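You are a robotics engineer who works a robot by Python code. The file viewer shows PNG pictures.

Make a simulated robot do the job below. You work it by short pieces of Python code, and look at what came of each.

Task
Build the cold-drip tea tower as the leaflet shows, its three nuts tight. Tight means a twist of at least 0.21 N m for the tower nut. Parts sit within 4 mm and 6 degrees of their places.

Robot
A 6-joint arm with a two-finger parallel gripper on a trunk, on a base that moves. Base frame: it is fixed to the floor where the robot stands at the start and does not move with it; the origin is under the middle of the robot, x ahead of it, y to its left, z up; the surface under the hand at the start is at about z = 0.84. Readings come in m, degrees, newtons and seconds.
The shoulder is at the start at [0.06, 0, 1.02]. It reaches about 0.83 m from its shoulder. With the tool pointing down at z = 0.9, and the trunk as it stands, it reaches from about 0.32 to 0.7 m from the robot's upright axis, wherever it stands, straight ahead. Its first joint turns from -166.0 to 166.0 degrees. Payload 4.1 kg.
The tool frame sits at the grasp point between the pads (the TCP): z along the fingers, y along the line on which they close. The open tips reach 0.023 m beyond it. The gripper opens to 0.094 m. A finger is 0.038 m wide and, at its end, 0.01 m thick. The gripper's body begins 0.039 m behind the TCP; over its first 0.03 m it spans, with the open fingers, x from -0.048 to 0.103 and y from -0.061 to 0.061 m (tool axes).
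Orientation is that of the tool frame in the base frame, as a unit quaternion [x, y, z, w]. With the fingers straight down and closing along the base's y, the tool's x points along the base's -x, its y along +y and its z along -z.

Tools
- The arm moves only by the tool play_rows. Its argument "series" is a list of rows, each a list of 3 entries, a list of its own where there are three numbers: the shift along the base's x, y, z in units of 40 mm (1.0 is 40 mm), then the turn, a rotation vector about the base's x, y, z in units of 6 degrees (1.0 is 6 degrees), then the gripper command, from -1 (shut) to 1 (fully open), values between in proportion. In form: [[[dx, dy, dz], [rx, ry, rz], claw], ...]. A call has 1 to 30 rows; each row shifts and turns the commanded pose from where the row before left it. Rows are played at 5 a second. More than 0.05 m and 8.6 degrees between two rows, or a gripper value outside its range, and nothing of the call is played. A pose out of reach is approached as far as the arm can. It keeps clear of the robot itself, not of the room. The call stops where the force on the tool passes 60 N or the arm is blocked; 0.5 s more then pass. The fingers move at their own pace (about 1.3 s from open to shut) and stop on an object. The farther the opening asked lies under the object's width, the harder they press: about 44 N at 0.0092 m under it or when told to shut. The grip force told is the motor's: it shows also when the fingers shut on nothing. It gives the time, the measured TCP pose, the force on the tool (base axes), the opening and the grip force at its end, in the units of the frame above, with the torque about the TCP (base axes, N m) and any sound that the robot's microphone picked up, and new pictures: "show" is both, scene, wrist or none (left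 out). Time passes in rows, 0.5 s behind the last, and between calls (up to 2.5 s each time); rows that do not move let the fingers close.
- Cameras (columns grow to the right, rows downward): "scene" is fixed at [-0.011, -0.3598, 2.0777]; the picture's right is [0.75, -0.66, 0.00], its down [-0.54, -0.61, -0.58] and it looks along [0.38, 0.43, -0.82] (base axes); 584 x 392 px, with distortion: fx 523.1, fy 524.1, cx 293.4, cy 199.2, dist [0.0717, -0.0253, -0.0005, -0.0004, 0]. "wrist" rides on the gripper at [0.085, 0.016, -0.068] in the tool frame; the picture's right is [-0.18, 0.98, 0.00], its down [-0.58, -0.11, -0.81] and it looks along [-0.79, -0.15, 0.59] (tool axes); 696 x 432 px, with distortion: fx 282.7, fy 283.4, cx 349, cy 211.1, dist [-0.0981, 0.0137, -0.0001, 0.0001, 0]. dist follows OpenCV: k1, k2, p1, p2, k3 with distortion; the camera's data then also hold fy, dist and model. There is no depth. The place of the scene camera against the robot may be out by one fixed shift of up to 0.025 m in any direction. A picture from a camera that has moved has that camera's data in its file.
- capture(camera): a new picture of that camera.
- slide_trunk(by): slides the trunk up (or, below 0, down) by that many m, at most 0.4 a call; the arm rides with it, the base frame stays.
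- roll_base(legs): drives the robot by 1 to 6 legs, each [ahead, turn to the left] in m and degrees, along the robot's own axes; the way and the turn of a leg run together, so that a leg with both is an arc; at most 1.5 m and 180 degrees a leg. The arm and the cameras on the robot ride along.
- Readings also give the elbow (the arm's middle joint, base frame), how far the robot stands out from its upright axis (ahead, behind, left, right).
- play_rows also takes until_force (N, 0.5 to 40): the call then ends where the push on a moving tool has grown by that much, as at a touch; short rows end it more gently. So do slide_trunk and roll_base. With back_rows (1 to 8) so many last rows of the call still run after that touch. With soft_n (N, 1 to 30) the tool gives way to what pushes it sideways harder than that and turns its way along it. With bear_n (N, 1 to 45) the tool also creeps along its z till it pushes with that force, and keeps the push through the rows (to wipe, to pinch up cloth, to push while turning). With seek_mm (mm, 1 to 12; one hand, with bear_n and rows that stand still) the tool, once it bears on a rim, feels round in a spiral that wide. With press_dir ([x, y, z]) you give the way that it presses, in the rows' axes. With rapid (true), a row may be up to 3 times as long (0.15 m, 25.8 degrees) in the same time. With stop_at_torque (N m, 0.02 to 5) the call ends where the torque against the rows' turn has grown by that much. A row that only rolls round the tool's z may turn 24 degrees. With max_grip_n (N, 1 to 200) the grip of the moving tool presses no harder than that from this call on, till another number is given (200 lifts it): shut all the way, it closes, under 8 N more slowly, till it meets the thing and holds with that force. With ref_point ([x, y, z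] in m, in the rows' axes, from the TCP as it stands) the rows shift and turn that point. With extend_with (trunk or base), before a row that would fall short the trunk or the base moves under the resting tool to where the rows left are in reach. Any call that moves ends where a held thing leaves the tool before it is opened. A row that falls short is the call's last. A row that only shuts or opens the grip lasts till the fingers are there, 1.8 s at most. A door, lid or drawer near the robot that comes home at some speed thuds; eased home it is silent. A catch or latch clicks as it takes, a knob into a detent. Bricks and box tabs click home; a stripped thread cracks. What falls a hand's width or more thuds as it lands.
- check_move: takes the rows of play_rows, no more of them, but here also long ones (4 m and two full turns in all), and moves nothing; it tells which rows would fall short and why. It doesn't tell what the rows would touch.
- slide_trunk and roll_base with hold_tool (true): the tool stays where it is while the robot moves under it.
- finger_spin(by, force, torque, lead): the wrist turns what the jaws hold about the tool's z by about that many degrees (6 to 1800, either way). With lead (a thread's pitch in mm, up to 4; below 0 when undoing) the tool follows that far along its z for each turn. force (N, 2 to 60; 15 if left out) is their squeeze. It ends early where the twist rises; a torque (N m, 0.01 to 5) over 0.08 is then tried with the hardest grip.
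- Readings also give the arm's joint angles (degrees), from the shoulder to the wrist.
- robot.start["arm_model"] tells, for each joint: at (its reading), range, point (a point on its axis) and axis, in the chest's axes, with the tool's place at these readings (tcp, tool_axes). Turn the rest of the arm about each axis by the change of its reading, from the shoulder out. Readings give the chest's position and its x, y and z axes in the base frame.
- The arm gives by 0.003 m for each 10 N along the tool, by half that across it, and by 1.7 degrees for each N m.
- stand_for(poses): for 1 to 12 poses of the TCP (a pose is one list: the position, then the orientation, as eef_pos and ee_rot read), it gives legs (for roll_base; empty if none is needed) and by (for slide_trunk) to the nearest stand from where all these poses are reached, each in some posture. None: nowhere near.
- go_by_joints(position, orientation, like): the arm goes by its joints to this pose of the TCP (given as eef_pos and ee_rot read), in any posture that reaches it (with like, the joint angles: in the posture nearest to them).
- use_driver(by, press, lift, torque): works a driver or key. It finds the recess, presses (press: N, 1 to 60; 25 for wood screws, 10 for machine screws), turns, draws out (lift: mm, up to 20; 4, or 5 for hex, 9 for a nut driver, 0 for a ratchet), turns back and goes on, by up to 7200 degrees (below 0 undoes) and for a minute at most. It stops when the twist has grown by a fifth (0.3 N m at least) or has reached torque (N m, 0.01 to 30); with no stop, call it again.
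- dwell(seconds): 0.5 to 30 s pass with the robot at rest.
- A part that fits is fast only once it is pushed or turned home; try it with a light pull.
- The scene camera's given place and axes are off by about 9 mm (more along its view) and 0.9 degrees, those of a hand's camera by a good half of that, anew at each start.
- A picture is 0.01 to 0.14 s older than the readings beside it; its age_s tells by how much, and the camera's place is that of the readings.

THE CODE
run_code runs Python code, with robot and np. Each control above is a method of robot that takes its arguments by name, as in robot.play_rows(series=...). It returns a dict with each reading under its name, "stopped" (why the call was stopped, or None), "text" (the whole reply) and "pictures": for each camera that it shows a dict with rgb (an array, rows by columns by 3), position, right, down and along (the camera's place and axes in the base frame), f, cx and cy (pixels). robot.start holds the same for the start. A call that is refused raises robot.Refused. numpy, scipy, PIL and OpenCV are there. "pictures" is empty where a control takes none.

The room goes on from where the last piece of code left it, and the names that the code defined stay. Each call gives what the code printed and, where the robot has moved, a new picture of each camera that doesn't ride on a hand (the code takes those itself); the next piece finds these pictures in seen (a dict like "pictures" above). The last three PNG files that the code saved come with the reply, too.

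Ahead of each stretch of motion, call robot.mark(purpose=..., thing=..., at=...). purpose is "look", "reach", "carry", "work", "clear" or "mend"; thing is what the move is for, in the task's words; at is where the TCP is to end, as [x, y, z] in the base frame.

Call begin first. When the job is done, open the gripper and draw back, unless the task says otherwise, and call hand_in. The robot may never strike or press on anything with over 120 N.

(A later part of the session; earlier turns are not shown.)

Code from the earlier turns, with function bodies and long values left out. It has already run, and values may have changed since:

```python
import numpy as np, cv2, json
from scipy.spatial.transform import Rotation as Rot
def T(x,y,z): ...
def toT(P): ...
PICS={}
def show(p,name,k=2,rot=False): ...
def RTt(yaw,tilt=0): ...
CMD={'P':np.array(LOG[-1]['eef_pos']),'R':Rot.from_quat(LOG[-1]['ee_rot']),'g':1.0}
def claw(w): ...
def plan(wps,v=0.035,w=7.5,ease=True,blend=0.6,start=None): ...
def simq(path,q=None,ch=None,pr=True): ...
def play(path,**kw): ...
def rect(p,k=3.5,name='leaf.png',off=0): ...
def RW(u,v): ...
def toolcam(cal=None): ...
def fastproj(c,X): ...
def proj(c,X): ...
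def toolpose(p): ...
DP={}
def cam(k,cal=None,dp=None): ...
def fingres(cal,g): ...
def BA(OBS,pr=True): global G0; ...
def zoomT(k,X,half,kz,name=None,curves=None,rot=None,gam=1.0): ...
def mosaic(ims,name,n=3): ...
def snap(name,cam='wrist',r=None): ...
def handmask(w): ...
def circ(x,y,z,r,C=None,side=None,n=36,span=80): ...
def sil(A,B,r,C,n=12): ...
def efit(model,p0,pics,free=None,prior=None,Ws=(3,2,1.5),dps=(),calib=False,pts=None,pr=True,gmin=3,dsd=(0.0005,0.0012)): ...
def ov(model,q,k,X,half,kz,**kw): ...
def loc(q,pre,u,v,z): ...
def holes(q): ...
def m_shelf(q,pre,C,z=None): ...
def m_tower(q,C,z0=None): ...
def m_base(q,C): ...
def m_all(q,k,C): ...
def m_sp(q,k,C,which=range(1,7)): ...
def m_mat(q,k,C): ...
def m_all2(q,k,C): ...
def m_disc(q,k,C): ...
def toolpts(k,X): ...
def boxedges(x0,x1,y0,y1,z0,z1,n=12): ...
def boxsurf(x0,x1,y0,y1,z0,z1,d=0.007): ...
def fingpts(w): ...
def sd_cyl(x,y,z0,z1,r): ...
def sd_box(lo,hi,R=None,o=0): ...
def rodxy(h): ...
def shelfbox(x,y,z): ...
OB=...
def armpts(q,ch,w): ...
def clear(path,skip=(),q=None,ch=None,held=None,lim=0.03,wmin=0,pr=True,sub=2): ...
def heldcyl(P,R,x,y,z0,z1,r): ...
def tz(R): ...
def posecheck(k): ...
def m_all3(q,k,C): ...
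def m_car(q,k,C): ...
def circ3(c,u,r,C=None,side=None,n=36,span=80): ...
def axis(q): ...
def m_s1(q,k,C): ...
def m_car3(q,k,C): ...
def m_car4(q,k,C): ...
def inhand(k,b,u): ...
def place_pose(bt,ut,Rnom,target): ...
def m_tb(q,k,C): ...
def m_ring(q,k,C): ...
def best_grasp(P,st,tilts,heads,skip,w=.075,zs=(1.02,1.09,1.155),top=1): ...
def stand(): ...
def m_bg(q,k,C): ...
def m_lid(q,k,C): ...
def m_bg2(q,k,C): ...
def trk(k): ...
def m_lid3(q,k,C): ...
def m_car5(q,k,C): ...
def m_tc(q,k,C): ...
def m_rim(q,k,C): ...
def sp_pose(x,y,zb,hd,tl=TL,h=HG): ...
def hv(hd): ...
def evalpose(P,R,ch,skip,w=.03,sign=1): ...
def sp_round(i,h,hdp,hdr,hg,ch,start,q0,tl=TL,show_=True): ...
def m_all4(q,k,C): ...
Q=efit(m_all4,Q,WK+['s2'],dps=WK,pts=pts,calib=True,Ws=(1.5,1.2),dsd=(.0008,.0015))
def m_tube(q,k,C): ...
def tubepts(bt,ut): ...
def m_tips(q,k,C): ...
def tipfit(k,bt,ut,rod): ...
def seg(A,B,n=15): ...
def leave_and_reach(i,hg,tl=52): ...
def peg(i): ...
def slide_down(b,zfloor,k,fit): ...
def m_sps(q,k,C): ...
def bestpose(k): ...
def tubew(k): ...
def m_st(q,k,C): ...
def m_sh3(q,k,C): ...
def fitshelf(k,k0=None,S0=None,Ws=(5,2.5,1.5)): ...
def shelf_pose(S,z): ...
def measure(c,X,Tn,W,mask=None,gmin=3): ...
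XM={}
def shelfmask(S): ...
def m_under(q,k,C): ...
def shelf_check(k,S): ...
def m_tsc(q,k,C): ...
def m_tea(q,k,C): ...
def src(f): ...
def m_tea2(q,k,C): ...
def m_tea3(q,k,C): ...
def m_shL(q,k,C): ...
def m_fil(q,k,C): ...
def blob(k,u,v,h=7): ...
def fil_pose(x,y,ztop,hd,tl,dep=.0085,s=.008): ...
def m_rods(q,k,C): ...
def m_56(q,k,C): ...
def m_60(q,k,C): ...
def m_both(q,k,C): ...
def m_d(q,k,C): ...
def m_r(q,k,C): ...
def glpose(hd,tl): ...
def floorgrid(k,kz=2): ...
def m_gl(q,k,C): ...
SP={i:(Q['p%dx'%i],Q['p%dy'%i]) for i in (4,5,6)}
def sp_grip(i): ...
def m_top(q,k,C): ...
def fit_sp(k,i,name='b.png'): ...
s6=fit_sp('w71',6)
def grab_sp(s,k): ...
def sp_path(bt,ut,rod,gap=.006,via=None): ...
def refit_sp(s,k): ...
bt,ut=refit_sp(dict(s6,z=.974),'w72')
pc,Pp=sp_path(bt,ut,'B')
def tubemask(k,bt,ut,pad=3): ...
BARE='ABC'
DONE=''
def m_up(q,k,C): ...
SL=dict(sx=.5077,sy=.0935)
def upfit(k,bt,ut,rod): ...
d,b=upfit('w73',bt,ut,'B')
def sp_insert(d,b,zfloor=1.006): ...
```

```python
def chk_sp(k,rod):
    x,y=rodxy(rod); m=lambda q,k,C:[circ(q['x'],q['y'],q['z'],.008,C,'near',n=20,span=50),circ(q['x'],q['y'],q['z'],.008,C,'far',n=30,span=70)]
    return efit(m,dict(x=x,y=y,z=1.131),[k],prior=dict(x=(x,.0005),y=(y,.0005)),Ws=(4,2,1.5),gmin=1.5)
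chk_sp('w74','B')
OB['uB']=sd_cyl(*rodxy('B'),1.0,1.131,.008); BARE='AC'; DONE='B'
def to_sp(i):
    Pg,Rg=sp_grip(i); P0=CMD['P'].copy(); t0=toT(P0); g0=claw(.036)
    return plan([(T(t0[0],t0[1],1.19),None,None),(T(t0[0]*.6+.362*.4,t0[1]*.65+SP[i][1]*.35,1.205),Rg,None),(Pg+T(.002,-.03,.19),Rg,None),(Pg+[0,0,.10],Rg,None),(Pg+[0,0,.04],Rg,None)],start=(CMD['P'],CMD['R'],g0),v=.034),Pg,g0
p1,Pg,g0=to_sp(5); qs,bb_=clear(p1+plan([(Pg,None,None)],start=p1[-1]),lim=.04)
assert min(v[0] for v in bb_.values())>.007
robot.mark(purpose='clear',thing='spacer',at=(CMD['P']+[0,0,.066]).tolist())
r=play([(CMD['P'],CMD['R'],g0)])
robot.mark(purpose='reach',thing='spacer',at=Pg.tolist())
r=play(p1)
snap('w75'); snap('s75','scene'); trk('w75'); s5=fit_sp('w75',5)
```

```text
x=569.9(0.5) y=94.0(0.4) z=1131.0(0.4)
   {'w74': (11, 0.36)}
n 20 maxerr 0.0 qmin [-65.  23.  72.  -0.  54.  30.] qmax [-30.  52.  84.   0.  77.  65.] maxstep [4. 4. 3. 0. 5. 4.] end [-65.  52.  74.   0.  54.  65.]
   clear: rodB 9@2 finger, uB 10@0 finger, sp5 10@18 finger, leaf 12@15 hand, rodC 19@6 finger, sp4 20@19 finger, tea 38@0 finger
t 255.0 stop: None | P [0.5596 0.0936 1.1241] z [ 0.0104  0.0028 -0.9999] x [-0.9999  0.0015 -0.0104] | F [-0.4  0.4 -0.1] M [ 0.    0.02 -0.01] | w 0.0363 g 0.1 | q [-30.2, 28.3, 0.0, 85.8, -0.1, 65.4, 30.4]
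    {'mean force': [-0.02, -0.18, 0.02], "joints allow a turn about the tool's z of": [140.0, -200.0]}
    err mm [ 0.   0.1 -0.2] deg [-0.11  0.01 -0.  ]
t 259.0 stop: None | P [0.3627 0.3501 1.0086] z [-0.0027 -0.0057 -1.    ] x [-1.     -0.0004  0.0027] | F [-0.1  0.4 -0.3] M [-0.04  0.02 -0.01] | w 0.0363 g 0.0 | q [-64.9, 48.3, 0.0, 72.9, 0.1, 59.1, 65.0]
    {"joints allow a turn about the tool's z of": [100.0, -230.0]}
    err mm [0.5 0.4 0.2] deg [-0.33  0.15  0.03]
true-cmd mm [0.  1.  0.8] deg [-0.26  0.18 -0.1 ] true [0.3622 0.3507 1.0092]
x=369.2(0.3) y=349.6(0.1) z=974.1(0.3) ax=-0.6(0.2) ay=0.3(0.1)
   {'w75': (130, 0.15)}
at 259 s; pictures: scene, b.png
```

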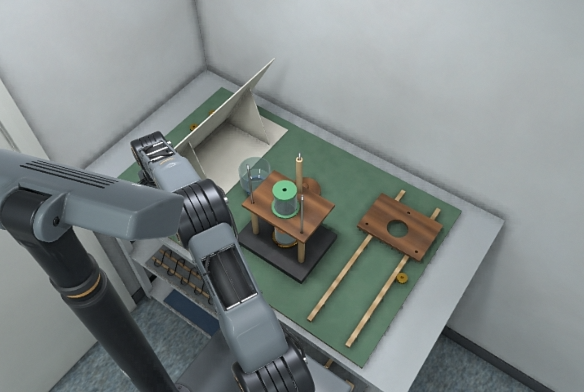

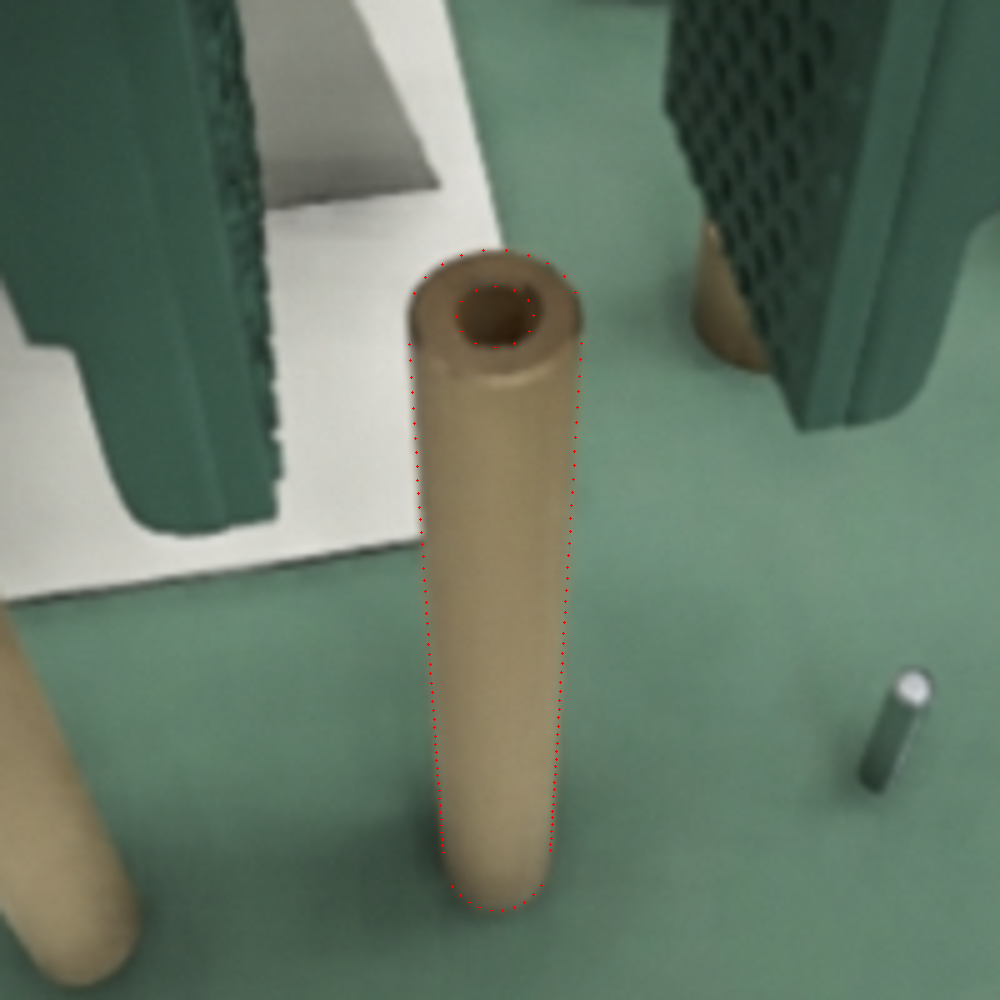

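```python
bt,ut=grab_sp(s5,('w75','w76'))
b2,u2=refit_sp(dict(s5,z=.9745),'w76'); bt,ut=(bt+b2)/2,(ut+u2)/2
peg(5); pc,Pp=sp_path(bt,ut,'A'); qs,b=clear(pc,held=tubepts(bt,ut),lim=.04)
assert min(v[0] for n,v in b.items() if n not in('peg5','rodA','mat'))>.01
robot.mark(purpose='carry',thing='spacer',at=(Pp-[0,0,.156]).tolist())
r=play(pc)
snap('w77'); show(PICS['w77'],'b.png',2,True)
d,b=upfit('w77',bt,ut,'A')
```

```text
t 260.4 stop: None | P [0.3616 0.3511 0.9682] z [-0.0029 -0.0077 -1.    ] x [-1.     -0.0004  0.0029] | F [-0.1 -0.4  0.3] M [ 0.01 -0.01  0.  ] | w 0.0344 g 0.1 | q [-64.9, 52.0, 0.0, 73.5, 0.1, 54.9, 65.0]
    {"joints allow a turn about the tool's z of": [100.0, -230.0]}
    err mm [0.4 2.5 0.1] deg [-0.44  0.17  0.03]
t 261.7 stop: None | P [0.3613 0.3507 0.9677] z [-0.0027 -0.0057 -1.    ] x [-1.     -0.0004  0.0027] | F [0.2 0.1 0. ] M [ 0.03 -0.05  0.02] | w 0.0152 g 28.3 | q [-64.9, 51.8, 0.0, 73.9, 0.1, 54.5, 65.0]
    {'mean force': [0.12, 0.14, 0.21], "joints allow a turn about the tool's z of": [100.0, -230.0]}
    err mm [ 0.   2.  -0.4] deg [-0.33  0.15  0.03]
true-cmd mm [ 0.3  1.6 -0.2] deg [-0.28  0.19 -0.09] true [0.3615 0.3503 0.9679]
x=368.5(0.5) y=350.6(0.1) z=973.4(0.3) ax=-0.9(0.3) ay=0.7(0.1)
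   {'w76': (80, 0.2)}
[ -8.5701  -0.0474 119.4064] [ 0.0125  0.0024 -0.9999]
x=368.7(0.1) y=350.6(0.1) ax=-0.5(0.1) ay=0.7(0.1)
   {'w76': (76, 0.18)}
[ -8.1764  -0.0052 118.3594] [ 0.0079  0.0025 -1.    ]
n 23 maxerr 0.0 qmin [-65.   2.  70.   0.  55.  27.] qmax [-27.  50.  94.   1.  90.  65.] maxstep [4. 3. 4. 0. 4. 4.] end [-27.   2.  94.   0.  84.  27.]
   clear: peg5 4@0 held, rodA 7@22 held, mat 9@0 held, leaf 13@4 hand, sp4 39@0 finger
t 266.8 stop: None | P [0.465  0.0194 1.2824] z [-0.0102 -0.0008 -0.9999] x [-0.9999  0.0015  0.0102] | F [0.4 0.  0.2] M [-0.01  0.    0.01] | w 0.0152 g 29.0 | q [-27.6, 2.1, 0.0, 94.0, 0.2, 84.4, 27.7]
    {"joints allow a turn about the tool's z of": [140.0, -200.0]}
    err mm [-0.1  0.1  1.4] deg [-0.19 -0.   -0.09]
sx=508.1(0.2) sy=93.7(0.2)
   {'w77': (180, 0.13)}
   dp w77 [-0.18  0.33  0.56] [-0.02  0.07 -0.01]
true-cmd mm [-0.2  0.5  1.4] deg [-0.2   0.09 -0.1 ] true [0.4649 0.0199 1.2824]
x=472.1(0.1) y=19.7(0.0) r=8.1(0.0)
   {'w77': (87, 0.1)}
bottom [0.4719 0.0197 1.1634] axis [0.0015 0.0035 1.    ] need mm (in-hand) [ 0.4211 -0.0751] (seen) [ 0.1929 -0.0119] gap 7.412658497318647
at 267 s; pictures: scene, b.png, a.png
```

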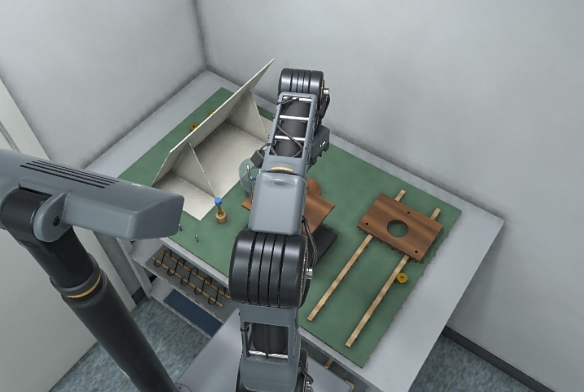

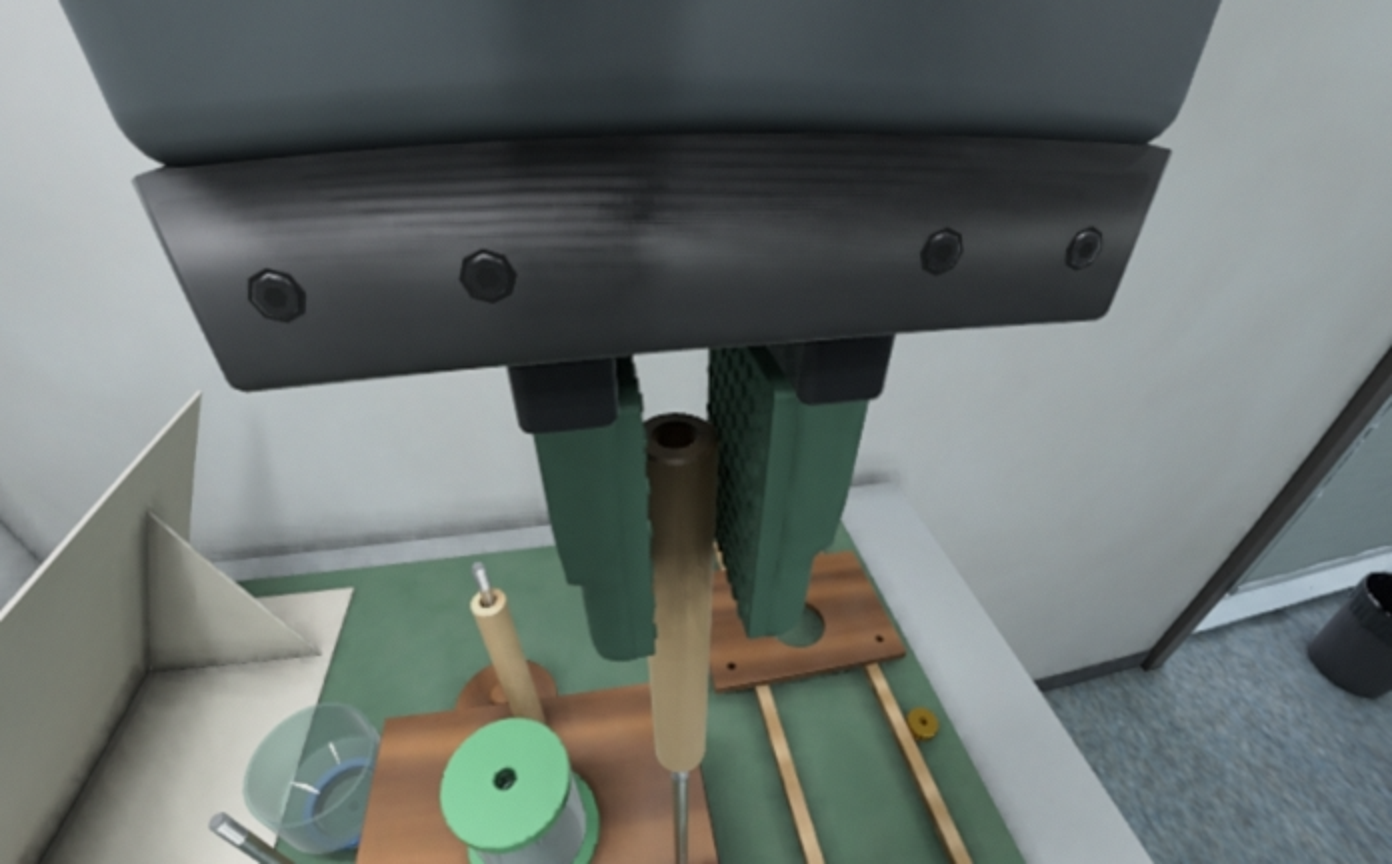

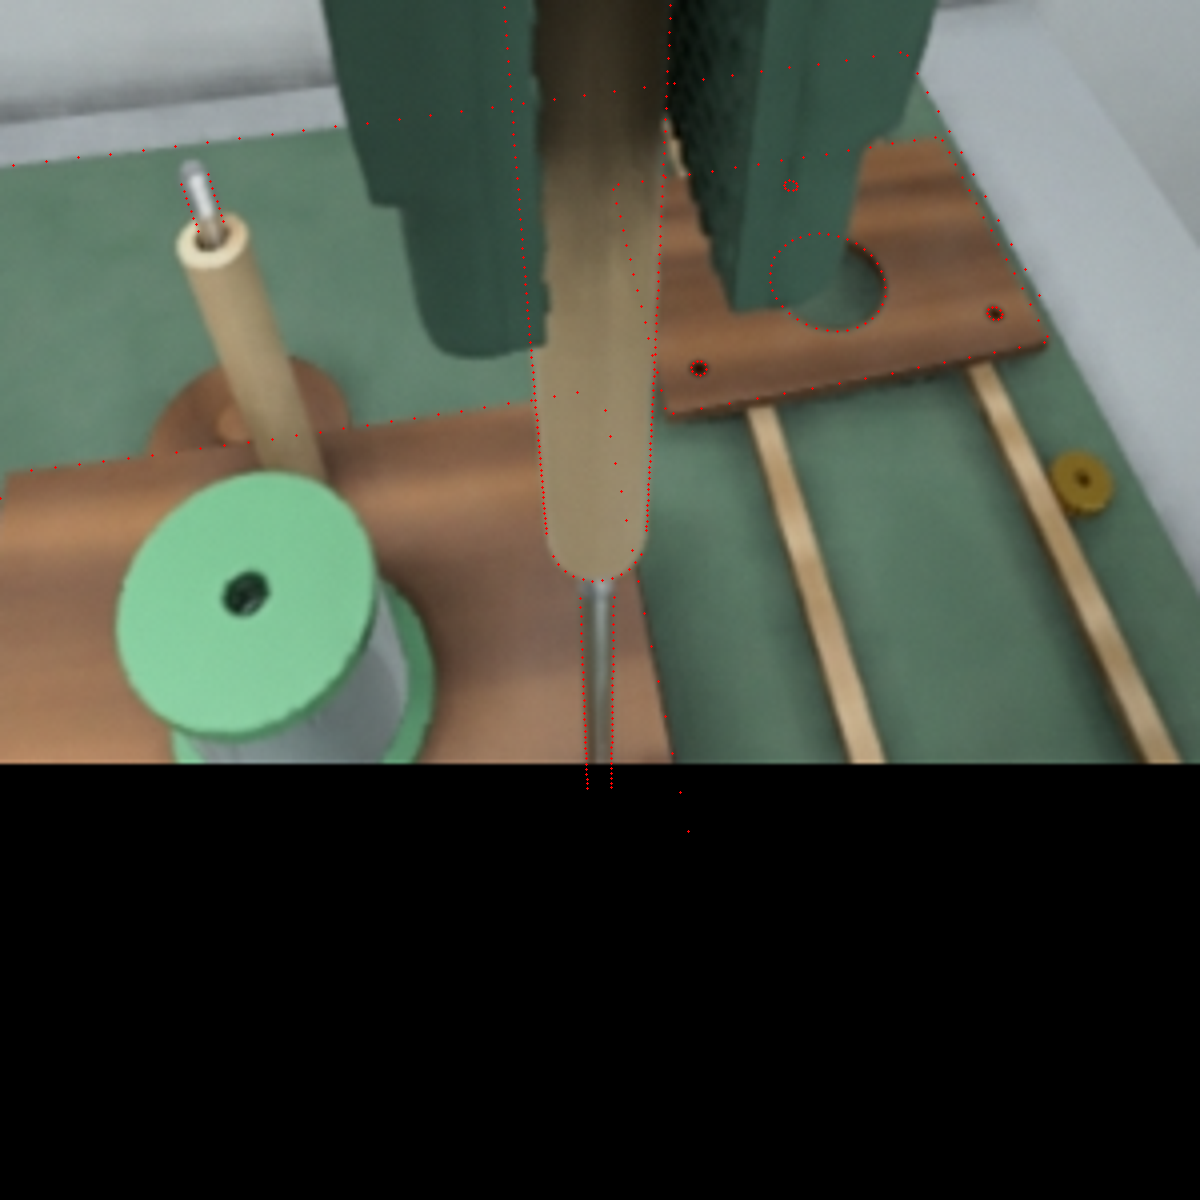

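```python
r=sp_insert(np.array([0.,0.]),b)
snap('w78'); show(PICS['w78'],'a.png',2,True); chk_sp('w78','A')
```

```text
t 268.5 stop: None | P [0.4646 0.0216 1.264 ] z [-0.0102 -0.0008 -0.9999] x [-0.9999  0.0015  0.0102] | F [ 0.6  0.9 -0.2] M [-0.01  0.02  0.01] | w 0.0152 g 29.1 | q [-27.7, 2.4, 0.0, 96.8, 0.2, 81.4, 27.8]
    {"joints allow a turn about the tool's z of": [140.0, -200.0]}
    err mm [-0.5  2.2  1. ] deg [-0.19 -0.   -0.09]
t 271.1 stop: None | P [0.465  0.0205 1.1319] z [-0.0102 -0.0008 -0.9999] x [-0.9999  0.0015  0.0102] | F [-0.5 -0.7  0.2] M [0. 0. 0.] | w 0.0152 g 28.9 | q [-27.6, 8.1, 0.0, 113.0, 0.3, 59.4, 27.6]
    {"joints allow a turn about the tool's z of": [140.0, -200.0]}
    err mm [-0.1  1.1  0.4] deg [-0.19 -0.   -0.09]
t 272.5 stop: stopped in row 5: the force on the tool changed by as much as was asked; the commanded pose now lies on the row's line, as far along as the tool got | P [0.4648 0.021  1.1263] z [-0.0102 -0.0008 -0.9999] x [-0.9999  0.0015  0.0102] | F [-0.1 -1.4  0.5] M [ 0.01 -0.02 -0.01] | w 0.0152 g 29.2 | q [-27.6, 8.7, 0.0, 113.6, 0.3, 58.3, 27.7]
    {"joints allow a turn about the tool's z of": [140.0, -200.0], 'stopped in row 5': "the force on the tool changed by as much as was asked; the commanded pose now lies on the row's line, as far along as the tool got"}
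    err mm [0. 0. 0.] deg [0. 0. 0.]
travel [-0.0003  0.0016 -0.1547] expected 0.15741265849731856
x=472.3(0.5) y=20.0(0.3) z=1131.4(0.4)
   {'w78': (10, 0.3)}
at 273 s; pictures: scene, a.png
```

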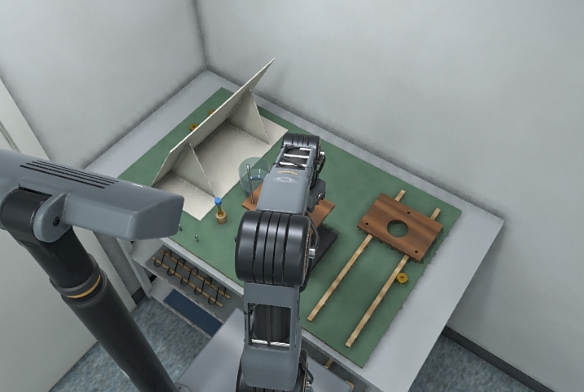

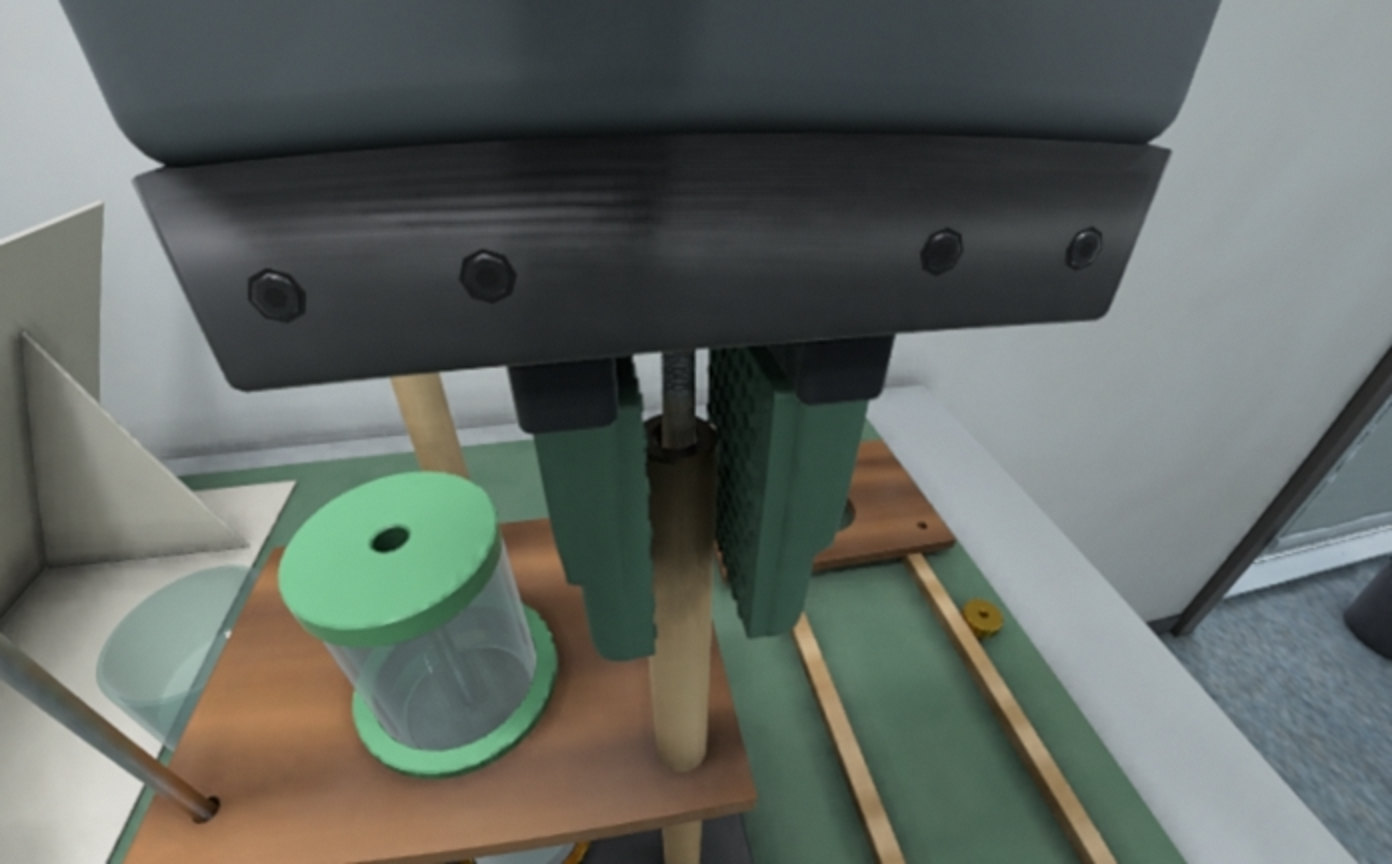

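```python
OB['uA']=sd_cyl(*rodxy('A'),1.0,1.131,.008); BARE='C'; DONE='AB'
SOF=.009; Pg,Rg=sp_grip(4); t0=toT(CMD['P']); g0=claw(.036)
p1=plan([(T(t0[0],t0[1],1.19),None,None),(T(.41,.14,1.205),Rg,None),(Pg+T(-.012,-.07,.19),Rg,None),(Pg+T(-.006,-.005,.10),Rg,None),(Pg+T(-.001,0,.04),Rg,None)],start=(CMD['P'],CMD['R'],g0),v=.034)
qs,bb_=clear(p1+plan([(Pg,None,None)],start=p1[-1]),lim=.04)
assert min(v[0] for v in bb_.values())>.007
robot.mark(purpose='clear',thing='spacer',at=(CMD['P']+[0,0,.066]).tolist())
r=play([(CMD['P'],CMD['R'],g0)])
robot.mark(purpose='reach',thing='spacer',at=Pg.tolist())
r=play(p1)
snap('w79'); snap('s79','scene'); trk('w79'); s4=fit_sp('w79',4); show(PICS['w79'],'a.png',2,True)
```

```text
n 22 maxerr 0.0 qmin [-68.   5.  51.   0.  61.  28.] qmax [-28.  63. 112.   0.  76.  68.] maxstep [5. 6. 6. 0. 5. 5.] end [-67.  63.  51.   0.  65.  67.]
   clear: rodA 6@2 finger, uA 9@0 finger, sp4 10@20 finger, leaf 13@21 hand
Traceback (most recent call last):
  File "code143", line 5, in <module>
    assert min(v[0] for v in bb_.values())>.007
           ^^^^^^^^^^^^^^^^^^^^^^^^^^^^^^^^^^^^
AssertionError
at 273 s; pictures: none, as the robot has not moved
```

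```python
p1=plan([(T(t0[0],t0[1],1.20),None,None),(T(.41,.14,1.21),Rg,None),(Pg+T(-.012,-.07,.19),Rg,None),(Pg+T(-.006,-.005,.10),Rg,None),(Pg+T(-.001,0,.04),Rg,None)],start=(CMD['P'],CMD['R'],g0),v=.034)
qs,bb_=clear(p1+plan([(Pg,None,None)],start=p1[-1]),lim=.04)
assert min(v[0] for v in bb_.values())>.007
robot.mark(purpose='clear',thing='spacer',at=(CMD['P']+[0,0,.074]).tolist())
r=play([(CMD['P'],CMD['R'],g0)])
robot.mark(purpose='reach',thing='spacer',at=Pg.tolist())
r=play(p1)
snap('w79'); snap('s79','scene'); trk('w79'); s4=fit_sp('w79',4); show(PICS['w79'],'a.png',2,True)
```

```text
n 22 maxerr 0.0 qmin [-68.   4.  51.   0.  61.  28.] qmax [-28.  63. 112.   0.  76.  68.] maxstep [5. 6. 6. 0. 5. 5.] end [-67.  63.  51.   0.  65.  67.]
   clear: uA 9@0 finger, sp4 10@20 finger, rodA 12@2 finger, leaf 13@21 hand
t 273.3 stop: None | P [0.4647 0.0212 1.1262] z [-0.0102 -0.0008 -0.9999] x [-0.9999  0.0015  0.0102] | F [ 0.2 -0.1  0.3] M [-0.   -0.01  0.  ] | w 0.0363 g 0.0 | q [-27.6, 8.7, 0.0, 113.6, 0.2, 58.3, 27.7]
    {'mean force': [-0.05, -0.11, 0.26], "joints allow a turn about the tool's z of": [140.0, -200.0]}
    err mm [-0.1  0.1 -0.1] deg [0. 0. 0.]
t 277.5 stop: None | P [0.3598 0.409  1.0067] z [-0.0002 -0.002  -1.    ] x [-1.      0.0015  0.0002] | F [-0.5  0.   0.3] M [0.01 0.01 0.02] | w 0.0363 g 0.0 | q [-67.3, 60.0, 0.0, 51.4, 0.1, 68.6, 67.5]
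    {"joints allow a turn about the tool's z of": [100.0, -240.0]}
    err mm [-0.8 -0.8 -1.7] deg [-0.11  0.01 -0.09]
true-cmd mm [-1.  -0.7 -1.9] deg [-0.11  0.09 -0.11] true [0.3596 0.4091 1.0065]
x=369.0(0.2) y=410.5(0.0) z=974.3(0.3) ax=-0.8(0.2) ay=0.2(0.1)
   {'w79': (132, 0.17)}
at 278 s; pictures: scene, b.png, a.png
```

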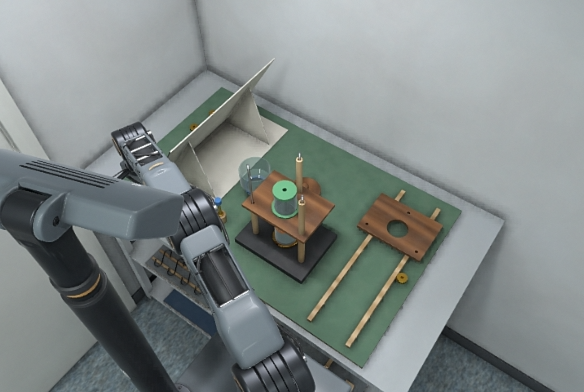

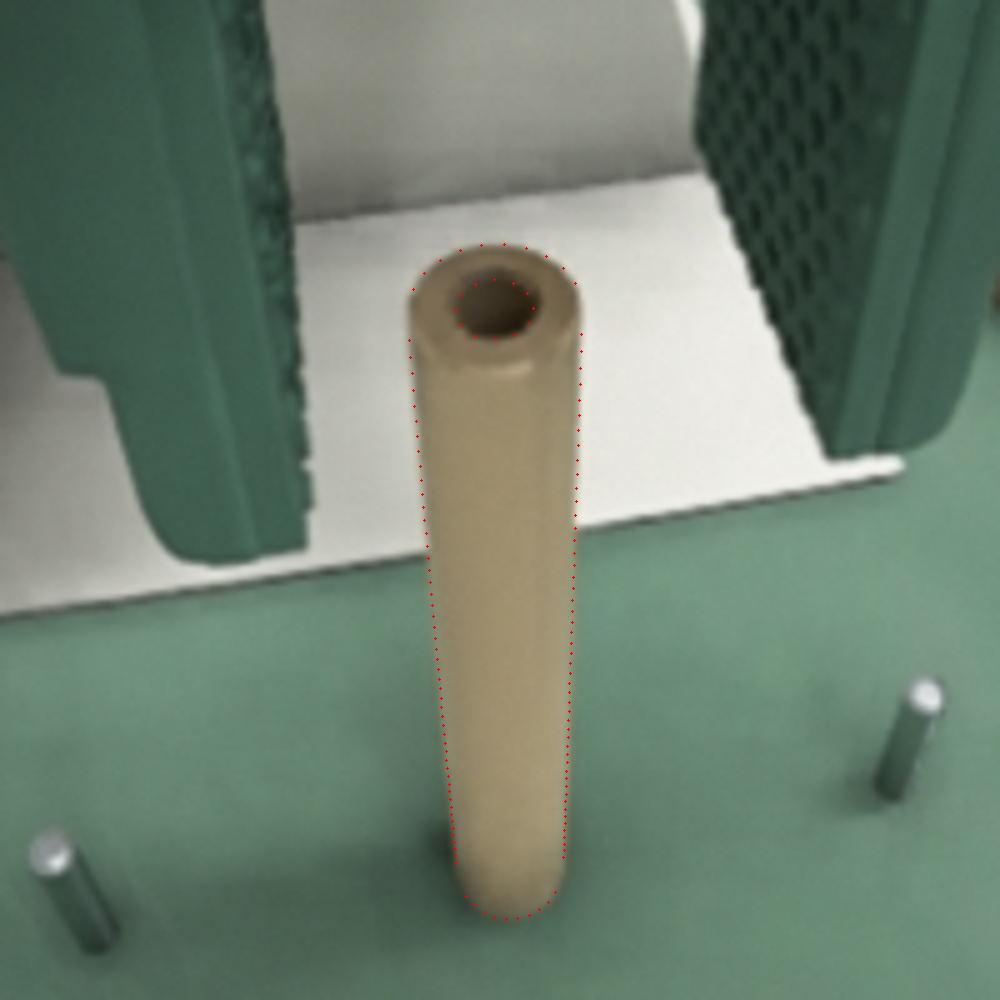

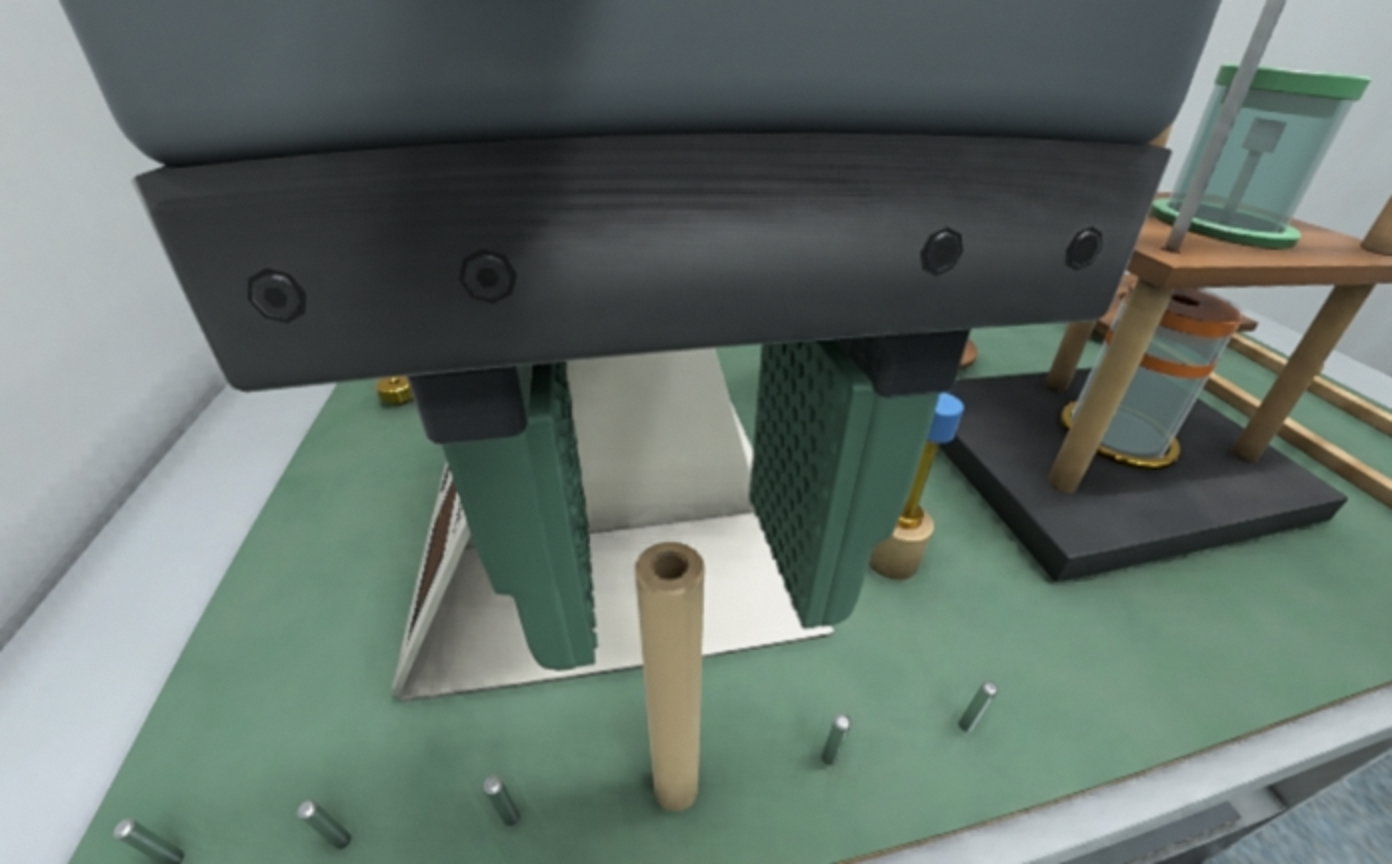

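```python
bt,ut=grab_sp(s4,('w79','w80'))
b2,u2=refit_sp(dict(s4,z=.9745),'w80'); bt,ut=(bt+b2)/2,(ut+u2)/2
peg(4)
Pp,Rp=place_pose(bt,ut,RTt(0,0),(*rodxy('C'),Q['tz']+.006)); P0=CMD['P']; t0=toT(P0)
up=plan([(P0+[0,0,.05],None,None)],v=.017,ease=True)[:-1]
pc=up+plan([(P0+[0,0,.065],None,None),(T(.352,.36,1.16),None,None),(T(.39,.25,1.29),Rp,None),(Pp+[0,0,.02],Rp,None),(Pp,Rp,None)],v=.03,start=up[-1])
qs,b=clear(pc,held=tubepts(bt,ut),lim=.04)
assert min(v[0] for n,v in b.items() if n not in('peg4','rodC','mat'))>.01
robot.mark(purpose='carry',thing='spacer',at=(Pp-[0,0,.156]).tolist())
r=play(pc)
snap('w81'); show(PICS['w81'],'b.png',2,True)
d,b=upfit('w81',bt,ut,'C')
```

```text
t 278.8 stop: None | P [0.3606 0.4104 0.9681] z [-0.0002 -0.002  -1.    ] x [-1.      0.0015  0.0002] | F [-0.2  1.  -0.2] M [0.04 0.03 0.01] | w 0.0275 g 0.1 | q [-67.3, 63.9, 0.0, 50.6, 0.1, 65.7, 67.4]
    {"joints allow a turn about the tool's z of": [100.0, -240.0]}
    err mm [-0.5 -0.8 -2.7] deg [-0.11  0.01 -0.09]
t 280.4 stop: None | P [0.3605 0.4099 0.9676] z [-0.0022 -0.0018 -1.    ] x [-1.      0.0015  0.0022] | F [-0.6  0.6  0.4] M [0.06 0.03 0.01] | w 0.0153 g 24.6 | q [-67.2, 63.8, 0.0, 50.8, 0.2, 65.5, 67.3]
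    {'mean force': [0.16, 0.05, 0.25], "joints allow a turn about the tool's z of": [100.0, -240.0]}
    err mm [-0.6 -1.3 -3.2] deg [-0.1   0.13 -0.09]
true-cmd mm [ 0.3 -1.2 -2.6] deg [-0.08  0.17 -0.07] true [0.3614 0.4099 0.9681]
x=369.0(0.4) y=410.3(0.1) z=973.3(0.3) ax=-1.2(0.3) ay=0.7(0.1)
   {'w80': (77, 0.16)}
[ -9.4356  -0.3093 119.7969] [ 0.0146  0.0052 -0.9999]
x=367.4(0.1) y=410.7(0.1) ax=-2.1(0.1) ay=0.9(0.1)
   {'w80': (77, 0.12)}
[ -8.9711  -0.2452 118.568 ] [ 0.0237  0.008  -0.9997]
n 20 maxerr 0.0 qmin [-67.  19.  50.   0.  66.  43.] qmax [-43.  63.  72.   1.  93.  67.] maxstep [3. 4. 3. 0. 3. 3.] end [-43.  19.  72.   1.  89.  43.]
   clear: peg4 4@0 held, rodC 7@19 held, mat 12@0 held, leaf 13@2 hand
t 284.9 stop: None | P [0.4662 0.1683 1.2801] z [-0.0207  0.0125 -0.9997] x [-0.9998 -0.0006  0.0207] | F [ 0.1 -0.2  0.3] M [ 0.    0.01 -0.01] | w 0.0153 g 23.7 | q [-43.1, 19.1, 0.0, 72.7, 1.2, 88.6, 43.2]
    {"joints allow a turn about the tool's z of": [120.0, -210.0]}
    err mm [-0.4 -0.8 -1.2] deg [0.34 0.09 0.02]
sx=507.0(0.2) sy=93.0(0.1)
   {'w81': (237, 0.11)}
   dp w81 [-0.92 -0.37 -1.03] [-0.09 -0.08 -0.05]
true-cmd mm [-0.8 -1.  -2.5] deg [ 0.18 -0.03 -0.06] true [0.4658 0.168  1.2789]
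x=473.0(0.1) y=168.9(0.0) r=8.0(0.0)
   {'w81': (87, 0.1)}
bottom [0.4728 0.1689 1.1596] axis [-0.0005 -0.0031  1.    ] need mm (in-hand) [0.6981 0.6814] (seen) [0.5526 0.6198] gap 3.553759268318357
at 285 s; pictures: scene, b.png, a.png
```

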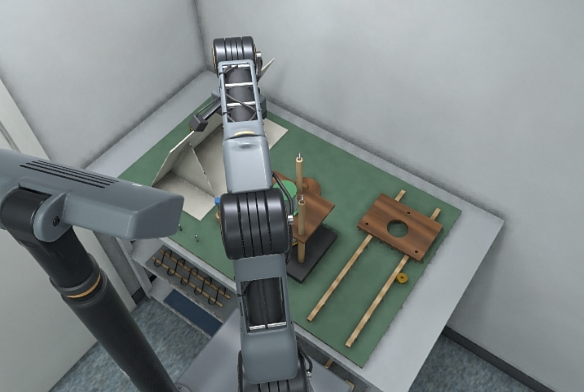

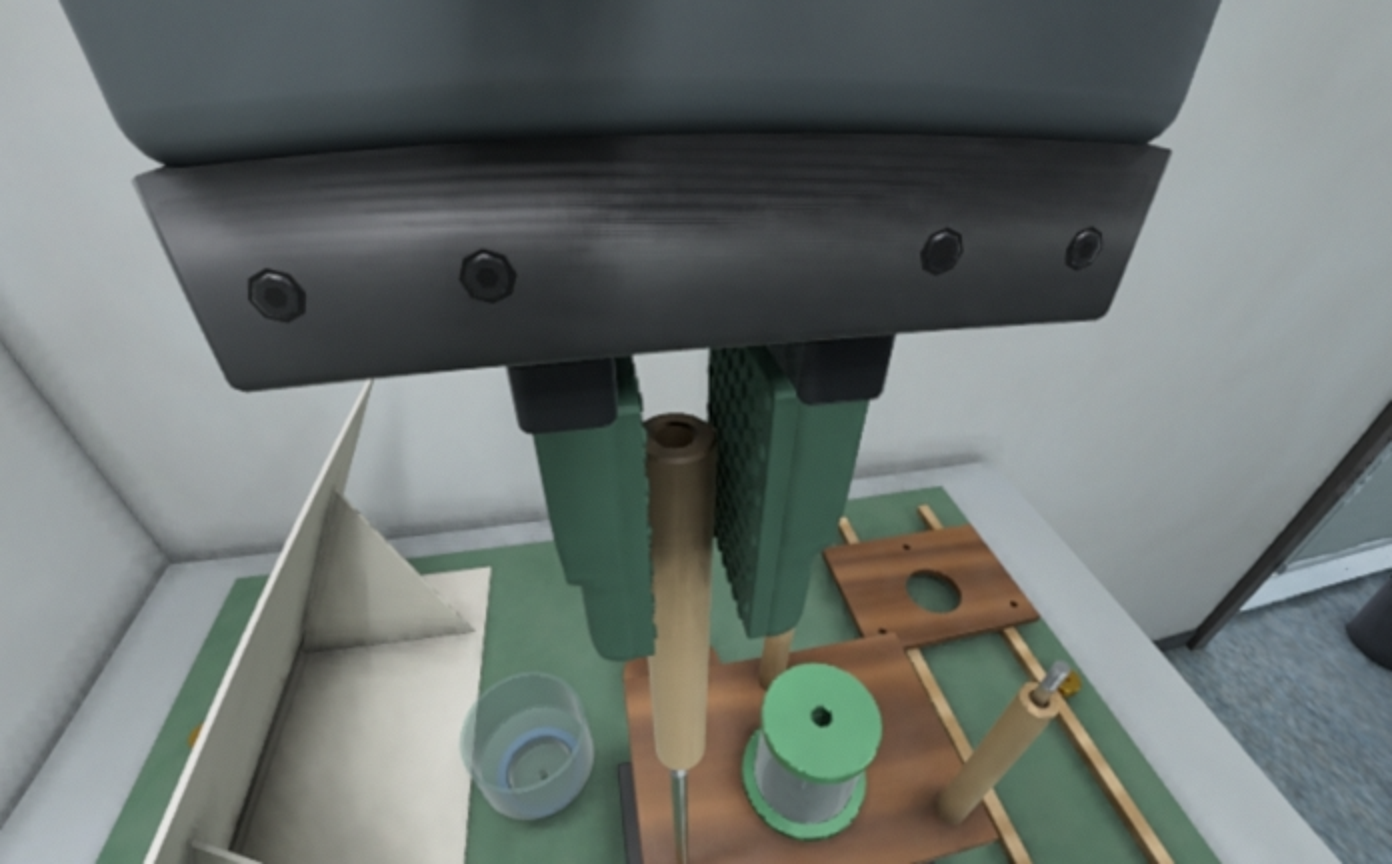

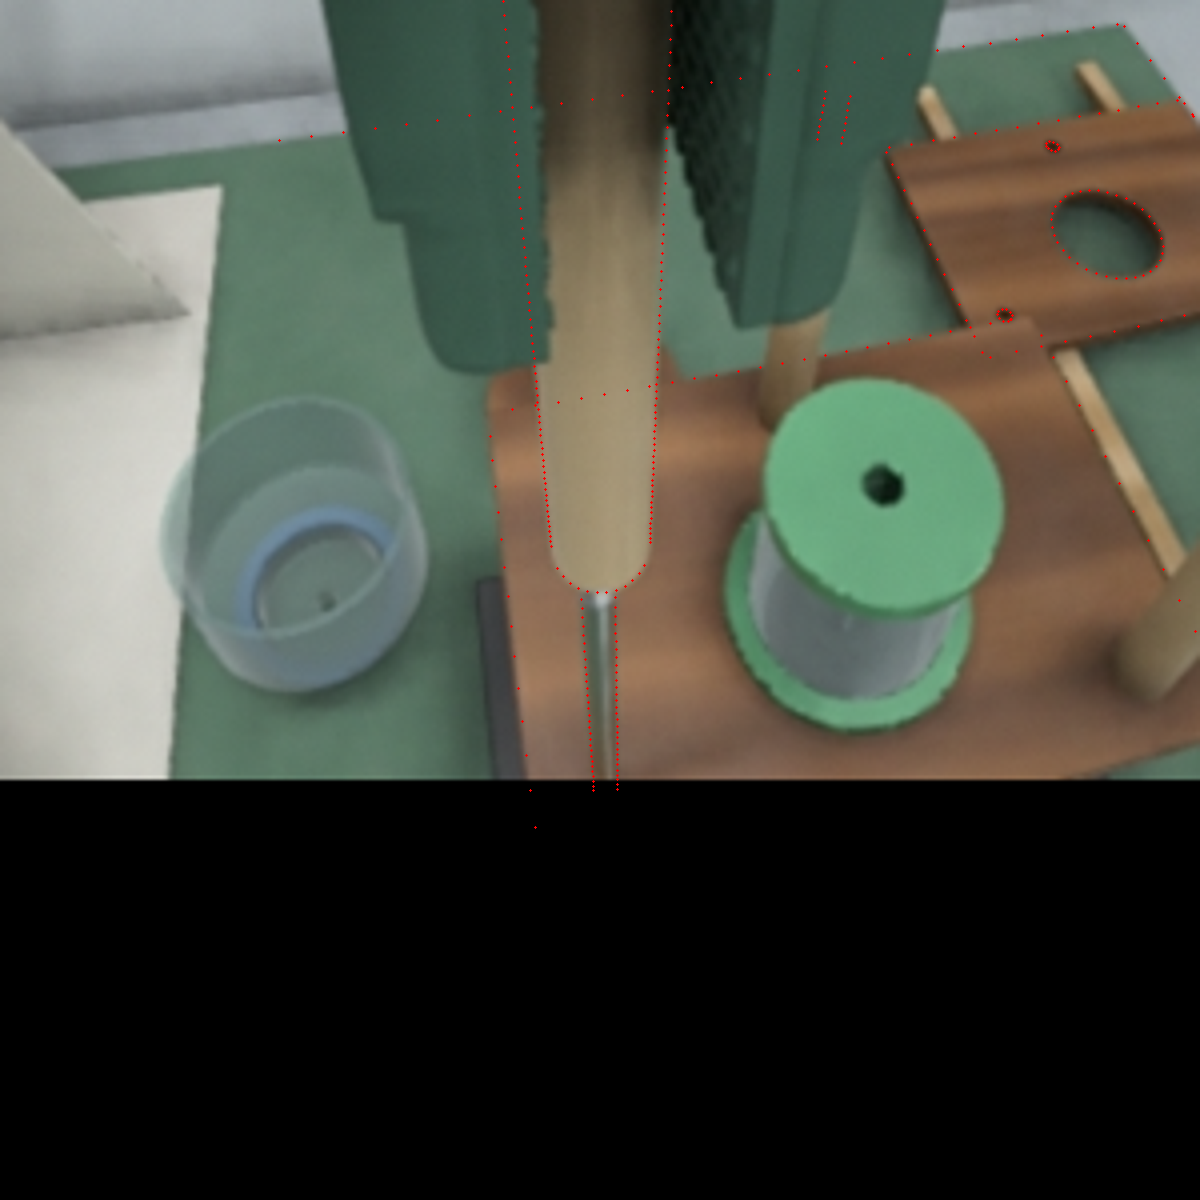

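```python
P0=CMD['P'].copy(); dd=T(.0005,.0005,0)
r=play([(P0+dd+[0,0,-.001],CMD['R'],-1.),(P0+dd+[0,0,-.003],CMD['R'],-1.)]+[(P0+dd+[0,0,-.003-.003*i],CMD['R'],-1.) for i in range(1,6)],until_force=3)
if not r['stopped']:
    zt=Rot.from_quat(r['ee_rot']).as_matrix()[:,2]; dR=Rot.align_vectors([T(-.008,.004,-1)],[zt])[0]; B=CMD['P']+CMD['R'].apply(bt)
    P1=B+dR.apply(CMD['P']-B); R1=dR*CMD['R']; print(toT(P1-CMD['P'])*1000)
    dz=b[2]-.018-1.006
    r=play(plan([(P1+[0,0,-.03],R1,None),(P1+[0,0,-(dz-.008)],R1,None)],v=.0135))
    if not r['stopped'] and np.linalg.norm(r['ft_force'])<10:
        r=play(plan([(CMD['P']+[0,0,-.013],None,None)],v=.003,ease=False),until_force=3)
    print('travel',toT(np.array(r['eef_pos'])-P0),'expected',b[2]-1.006)
snap('w82'); show(PICS['w82'],'a.png',2,True); chk_sp('w82','C')
```

```text
t 286.6 stop: None | P [0.4672 0.1685 1.2618] z [-0.0207  0.0125 -0.9997] x [-0.9998 -0.0006  0.0207] | F [ 0.8  0.2 -0.4] M [0.03 0.   0.  ] | w 0.0153 g 24.5 | q [-43.1, 19.3, 0.0, 75.4, 1.2, 85.7, 43.2]
    {"joints allow a turn about the tool's z of": [130.0, -210.0]}
    err mm [ 0.1 -1.  -1.5] deg [0.34 0.09 0.02]
[-1.5151  1.0112 -0.0974]
t 289.2 stop: None | P [0.4659 0.1695 1.1347] z [-0.0122 -0.0006 -0.9999] x [-0.9999 -0.0004  0.0122] | F [-1.9  1.6  0.7] M [ 0.02 -0.03  0.01] | w 0.0153 g 24.1 | q [-43.6, 23.0, 0.0, 92.3, 0.5, 65.2, 43.5]
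    {"joints allow a turn about the tool's z of": [120.0, -210.0]}
    err mm [ 0.3 -1.1 -1. ] deg [0.07 0.32 0.03]
t 290.4 stop: stopped in row 4: the force on the tool changed by as much as was asked; the commanded pose now lies on the row's line, as far along as the tool got | P [0.4652 0.1692 1.1282] z [-0.0119  0.0014 -0.9999] x [-0.9999  0.0015  0.0119] | F [-0.6  1.1 -1.1] M [ 0.01 -0.   -0.03] | w 0.0153 g 23.7 | q [-43.7, 23.3, 0.0, 92.7, 0.5, 64.5, 43.6]
    {"joints allow a turn about the tool's z of": [120.0, -210.0], 'stopped in row 4': "the force on the tool changed by as much as was asked; the commanded pose now lies on the row's line, as far along as the tool got"}
    err mm [0. 0. 0.] deg [0. 0. 0.]
travel [-0.0014  0.0002 -0.1531] expected 0.15355375926831827
x=473.5(0.5) y=169.4(0.5) z=1131.2(0.5)
   {'w82': (8, 0.46)}
at 290 s; pictures: scene, a.png
```

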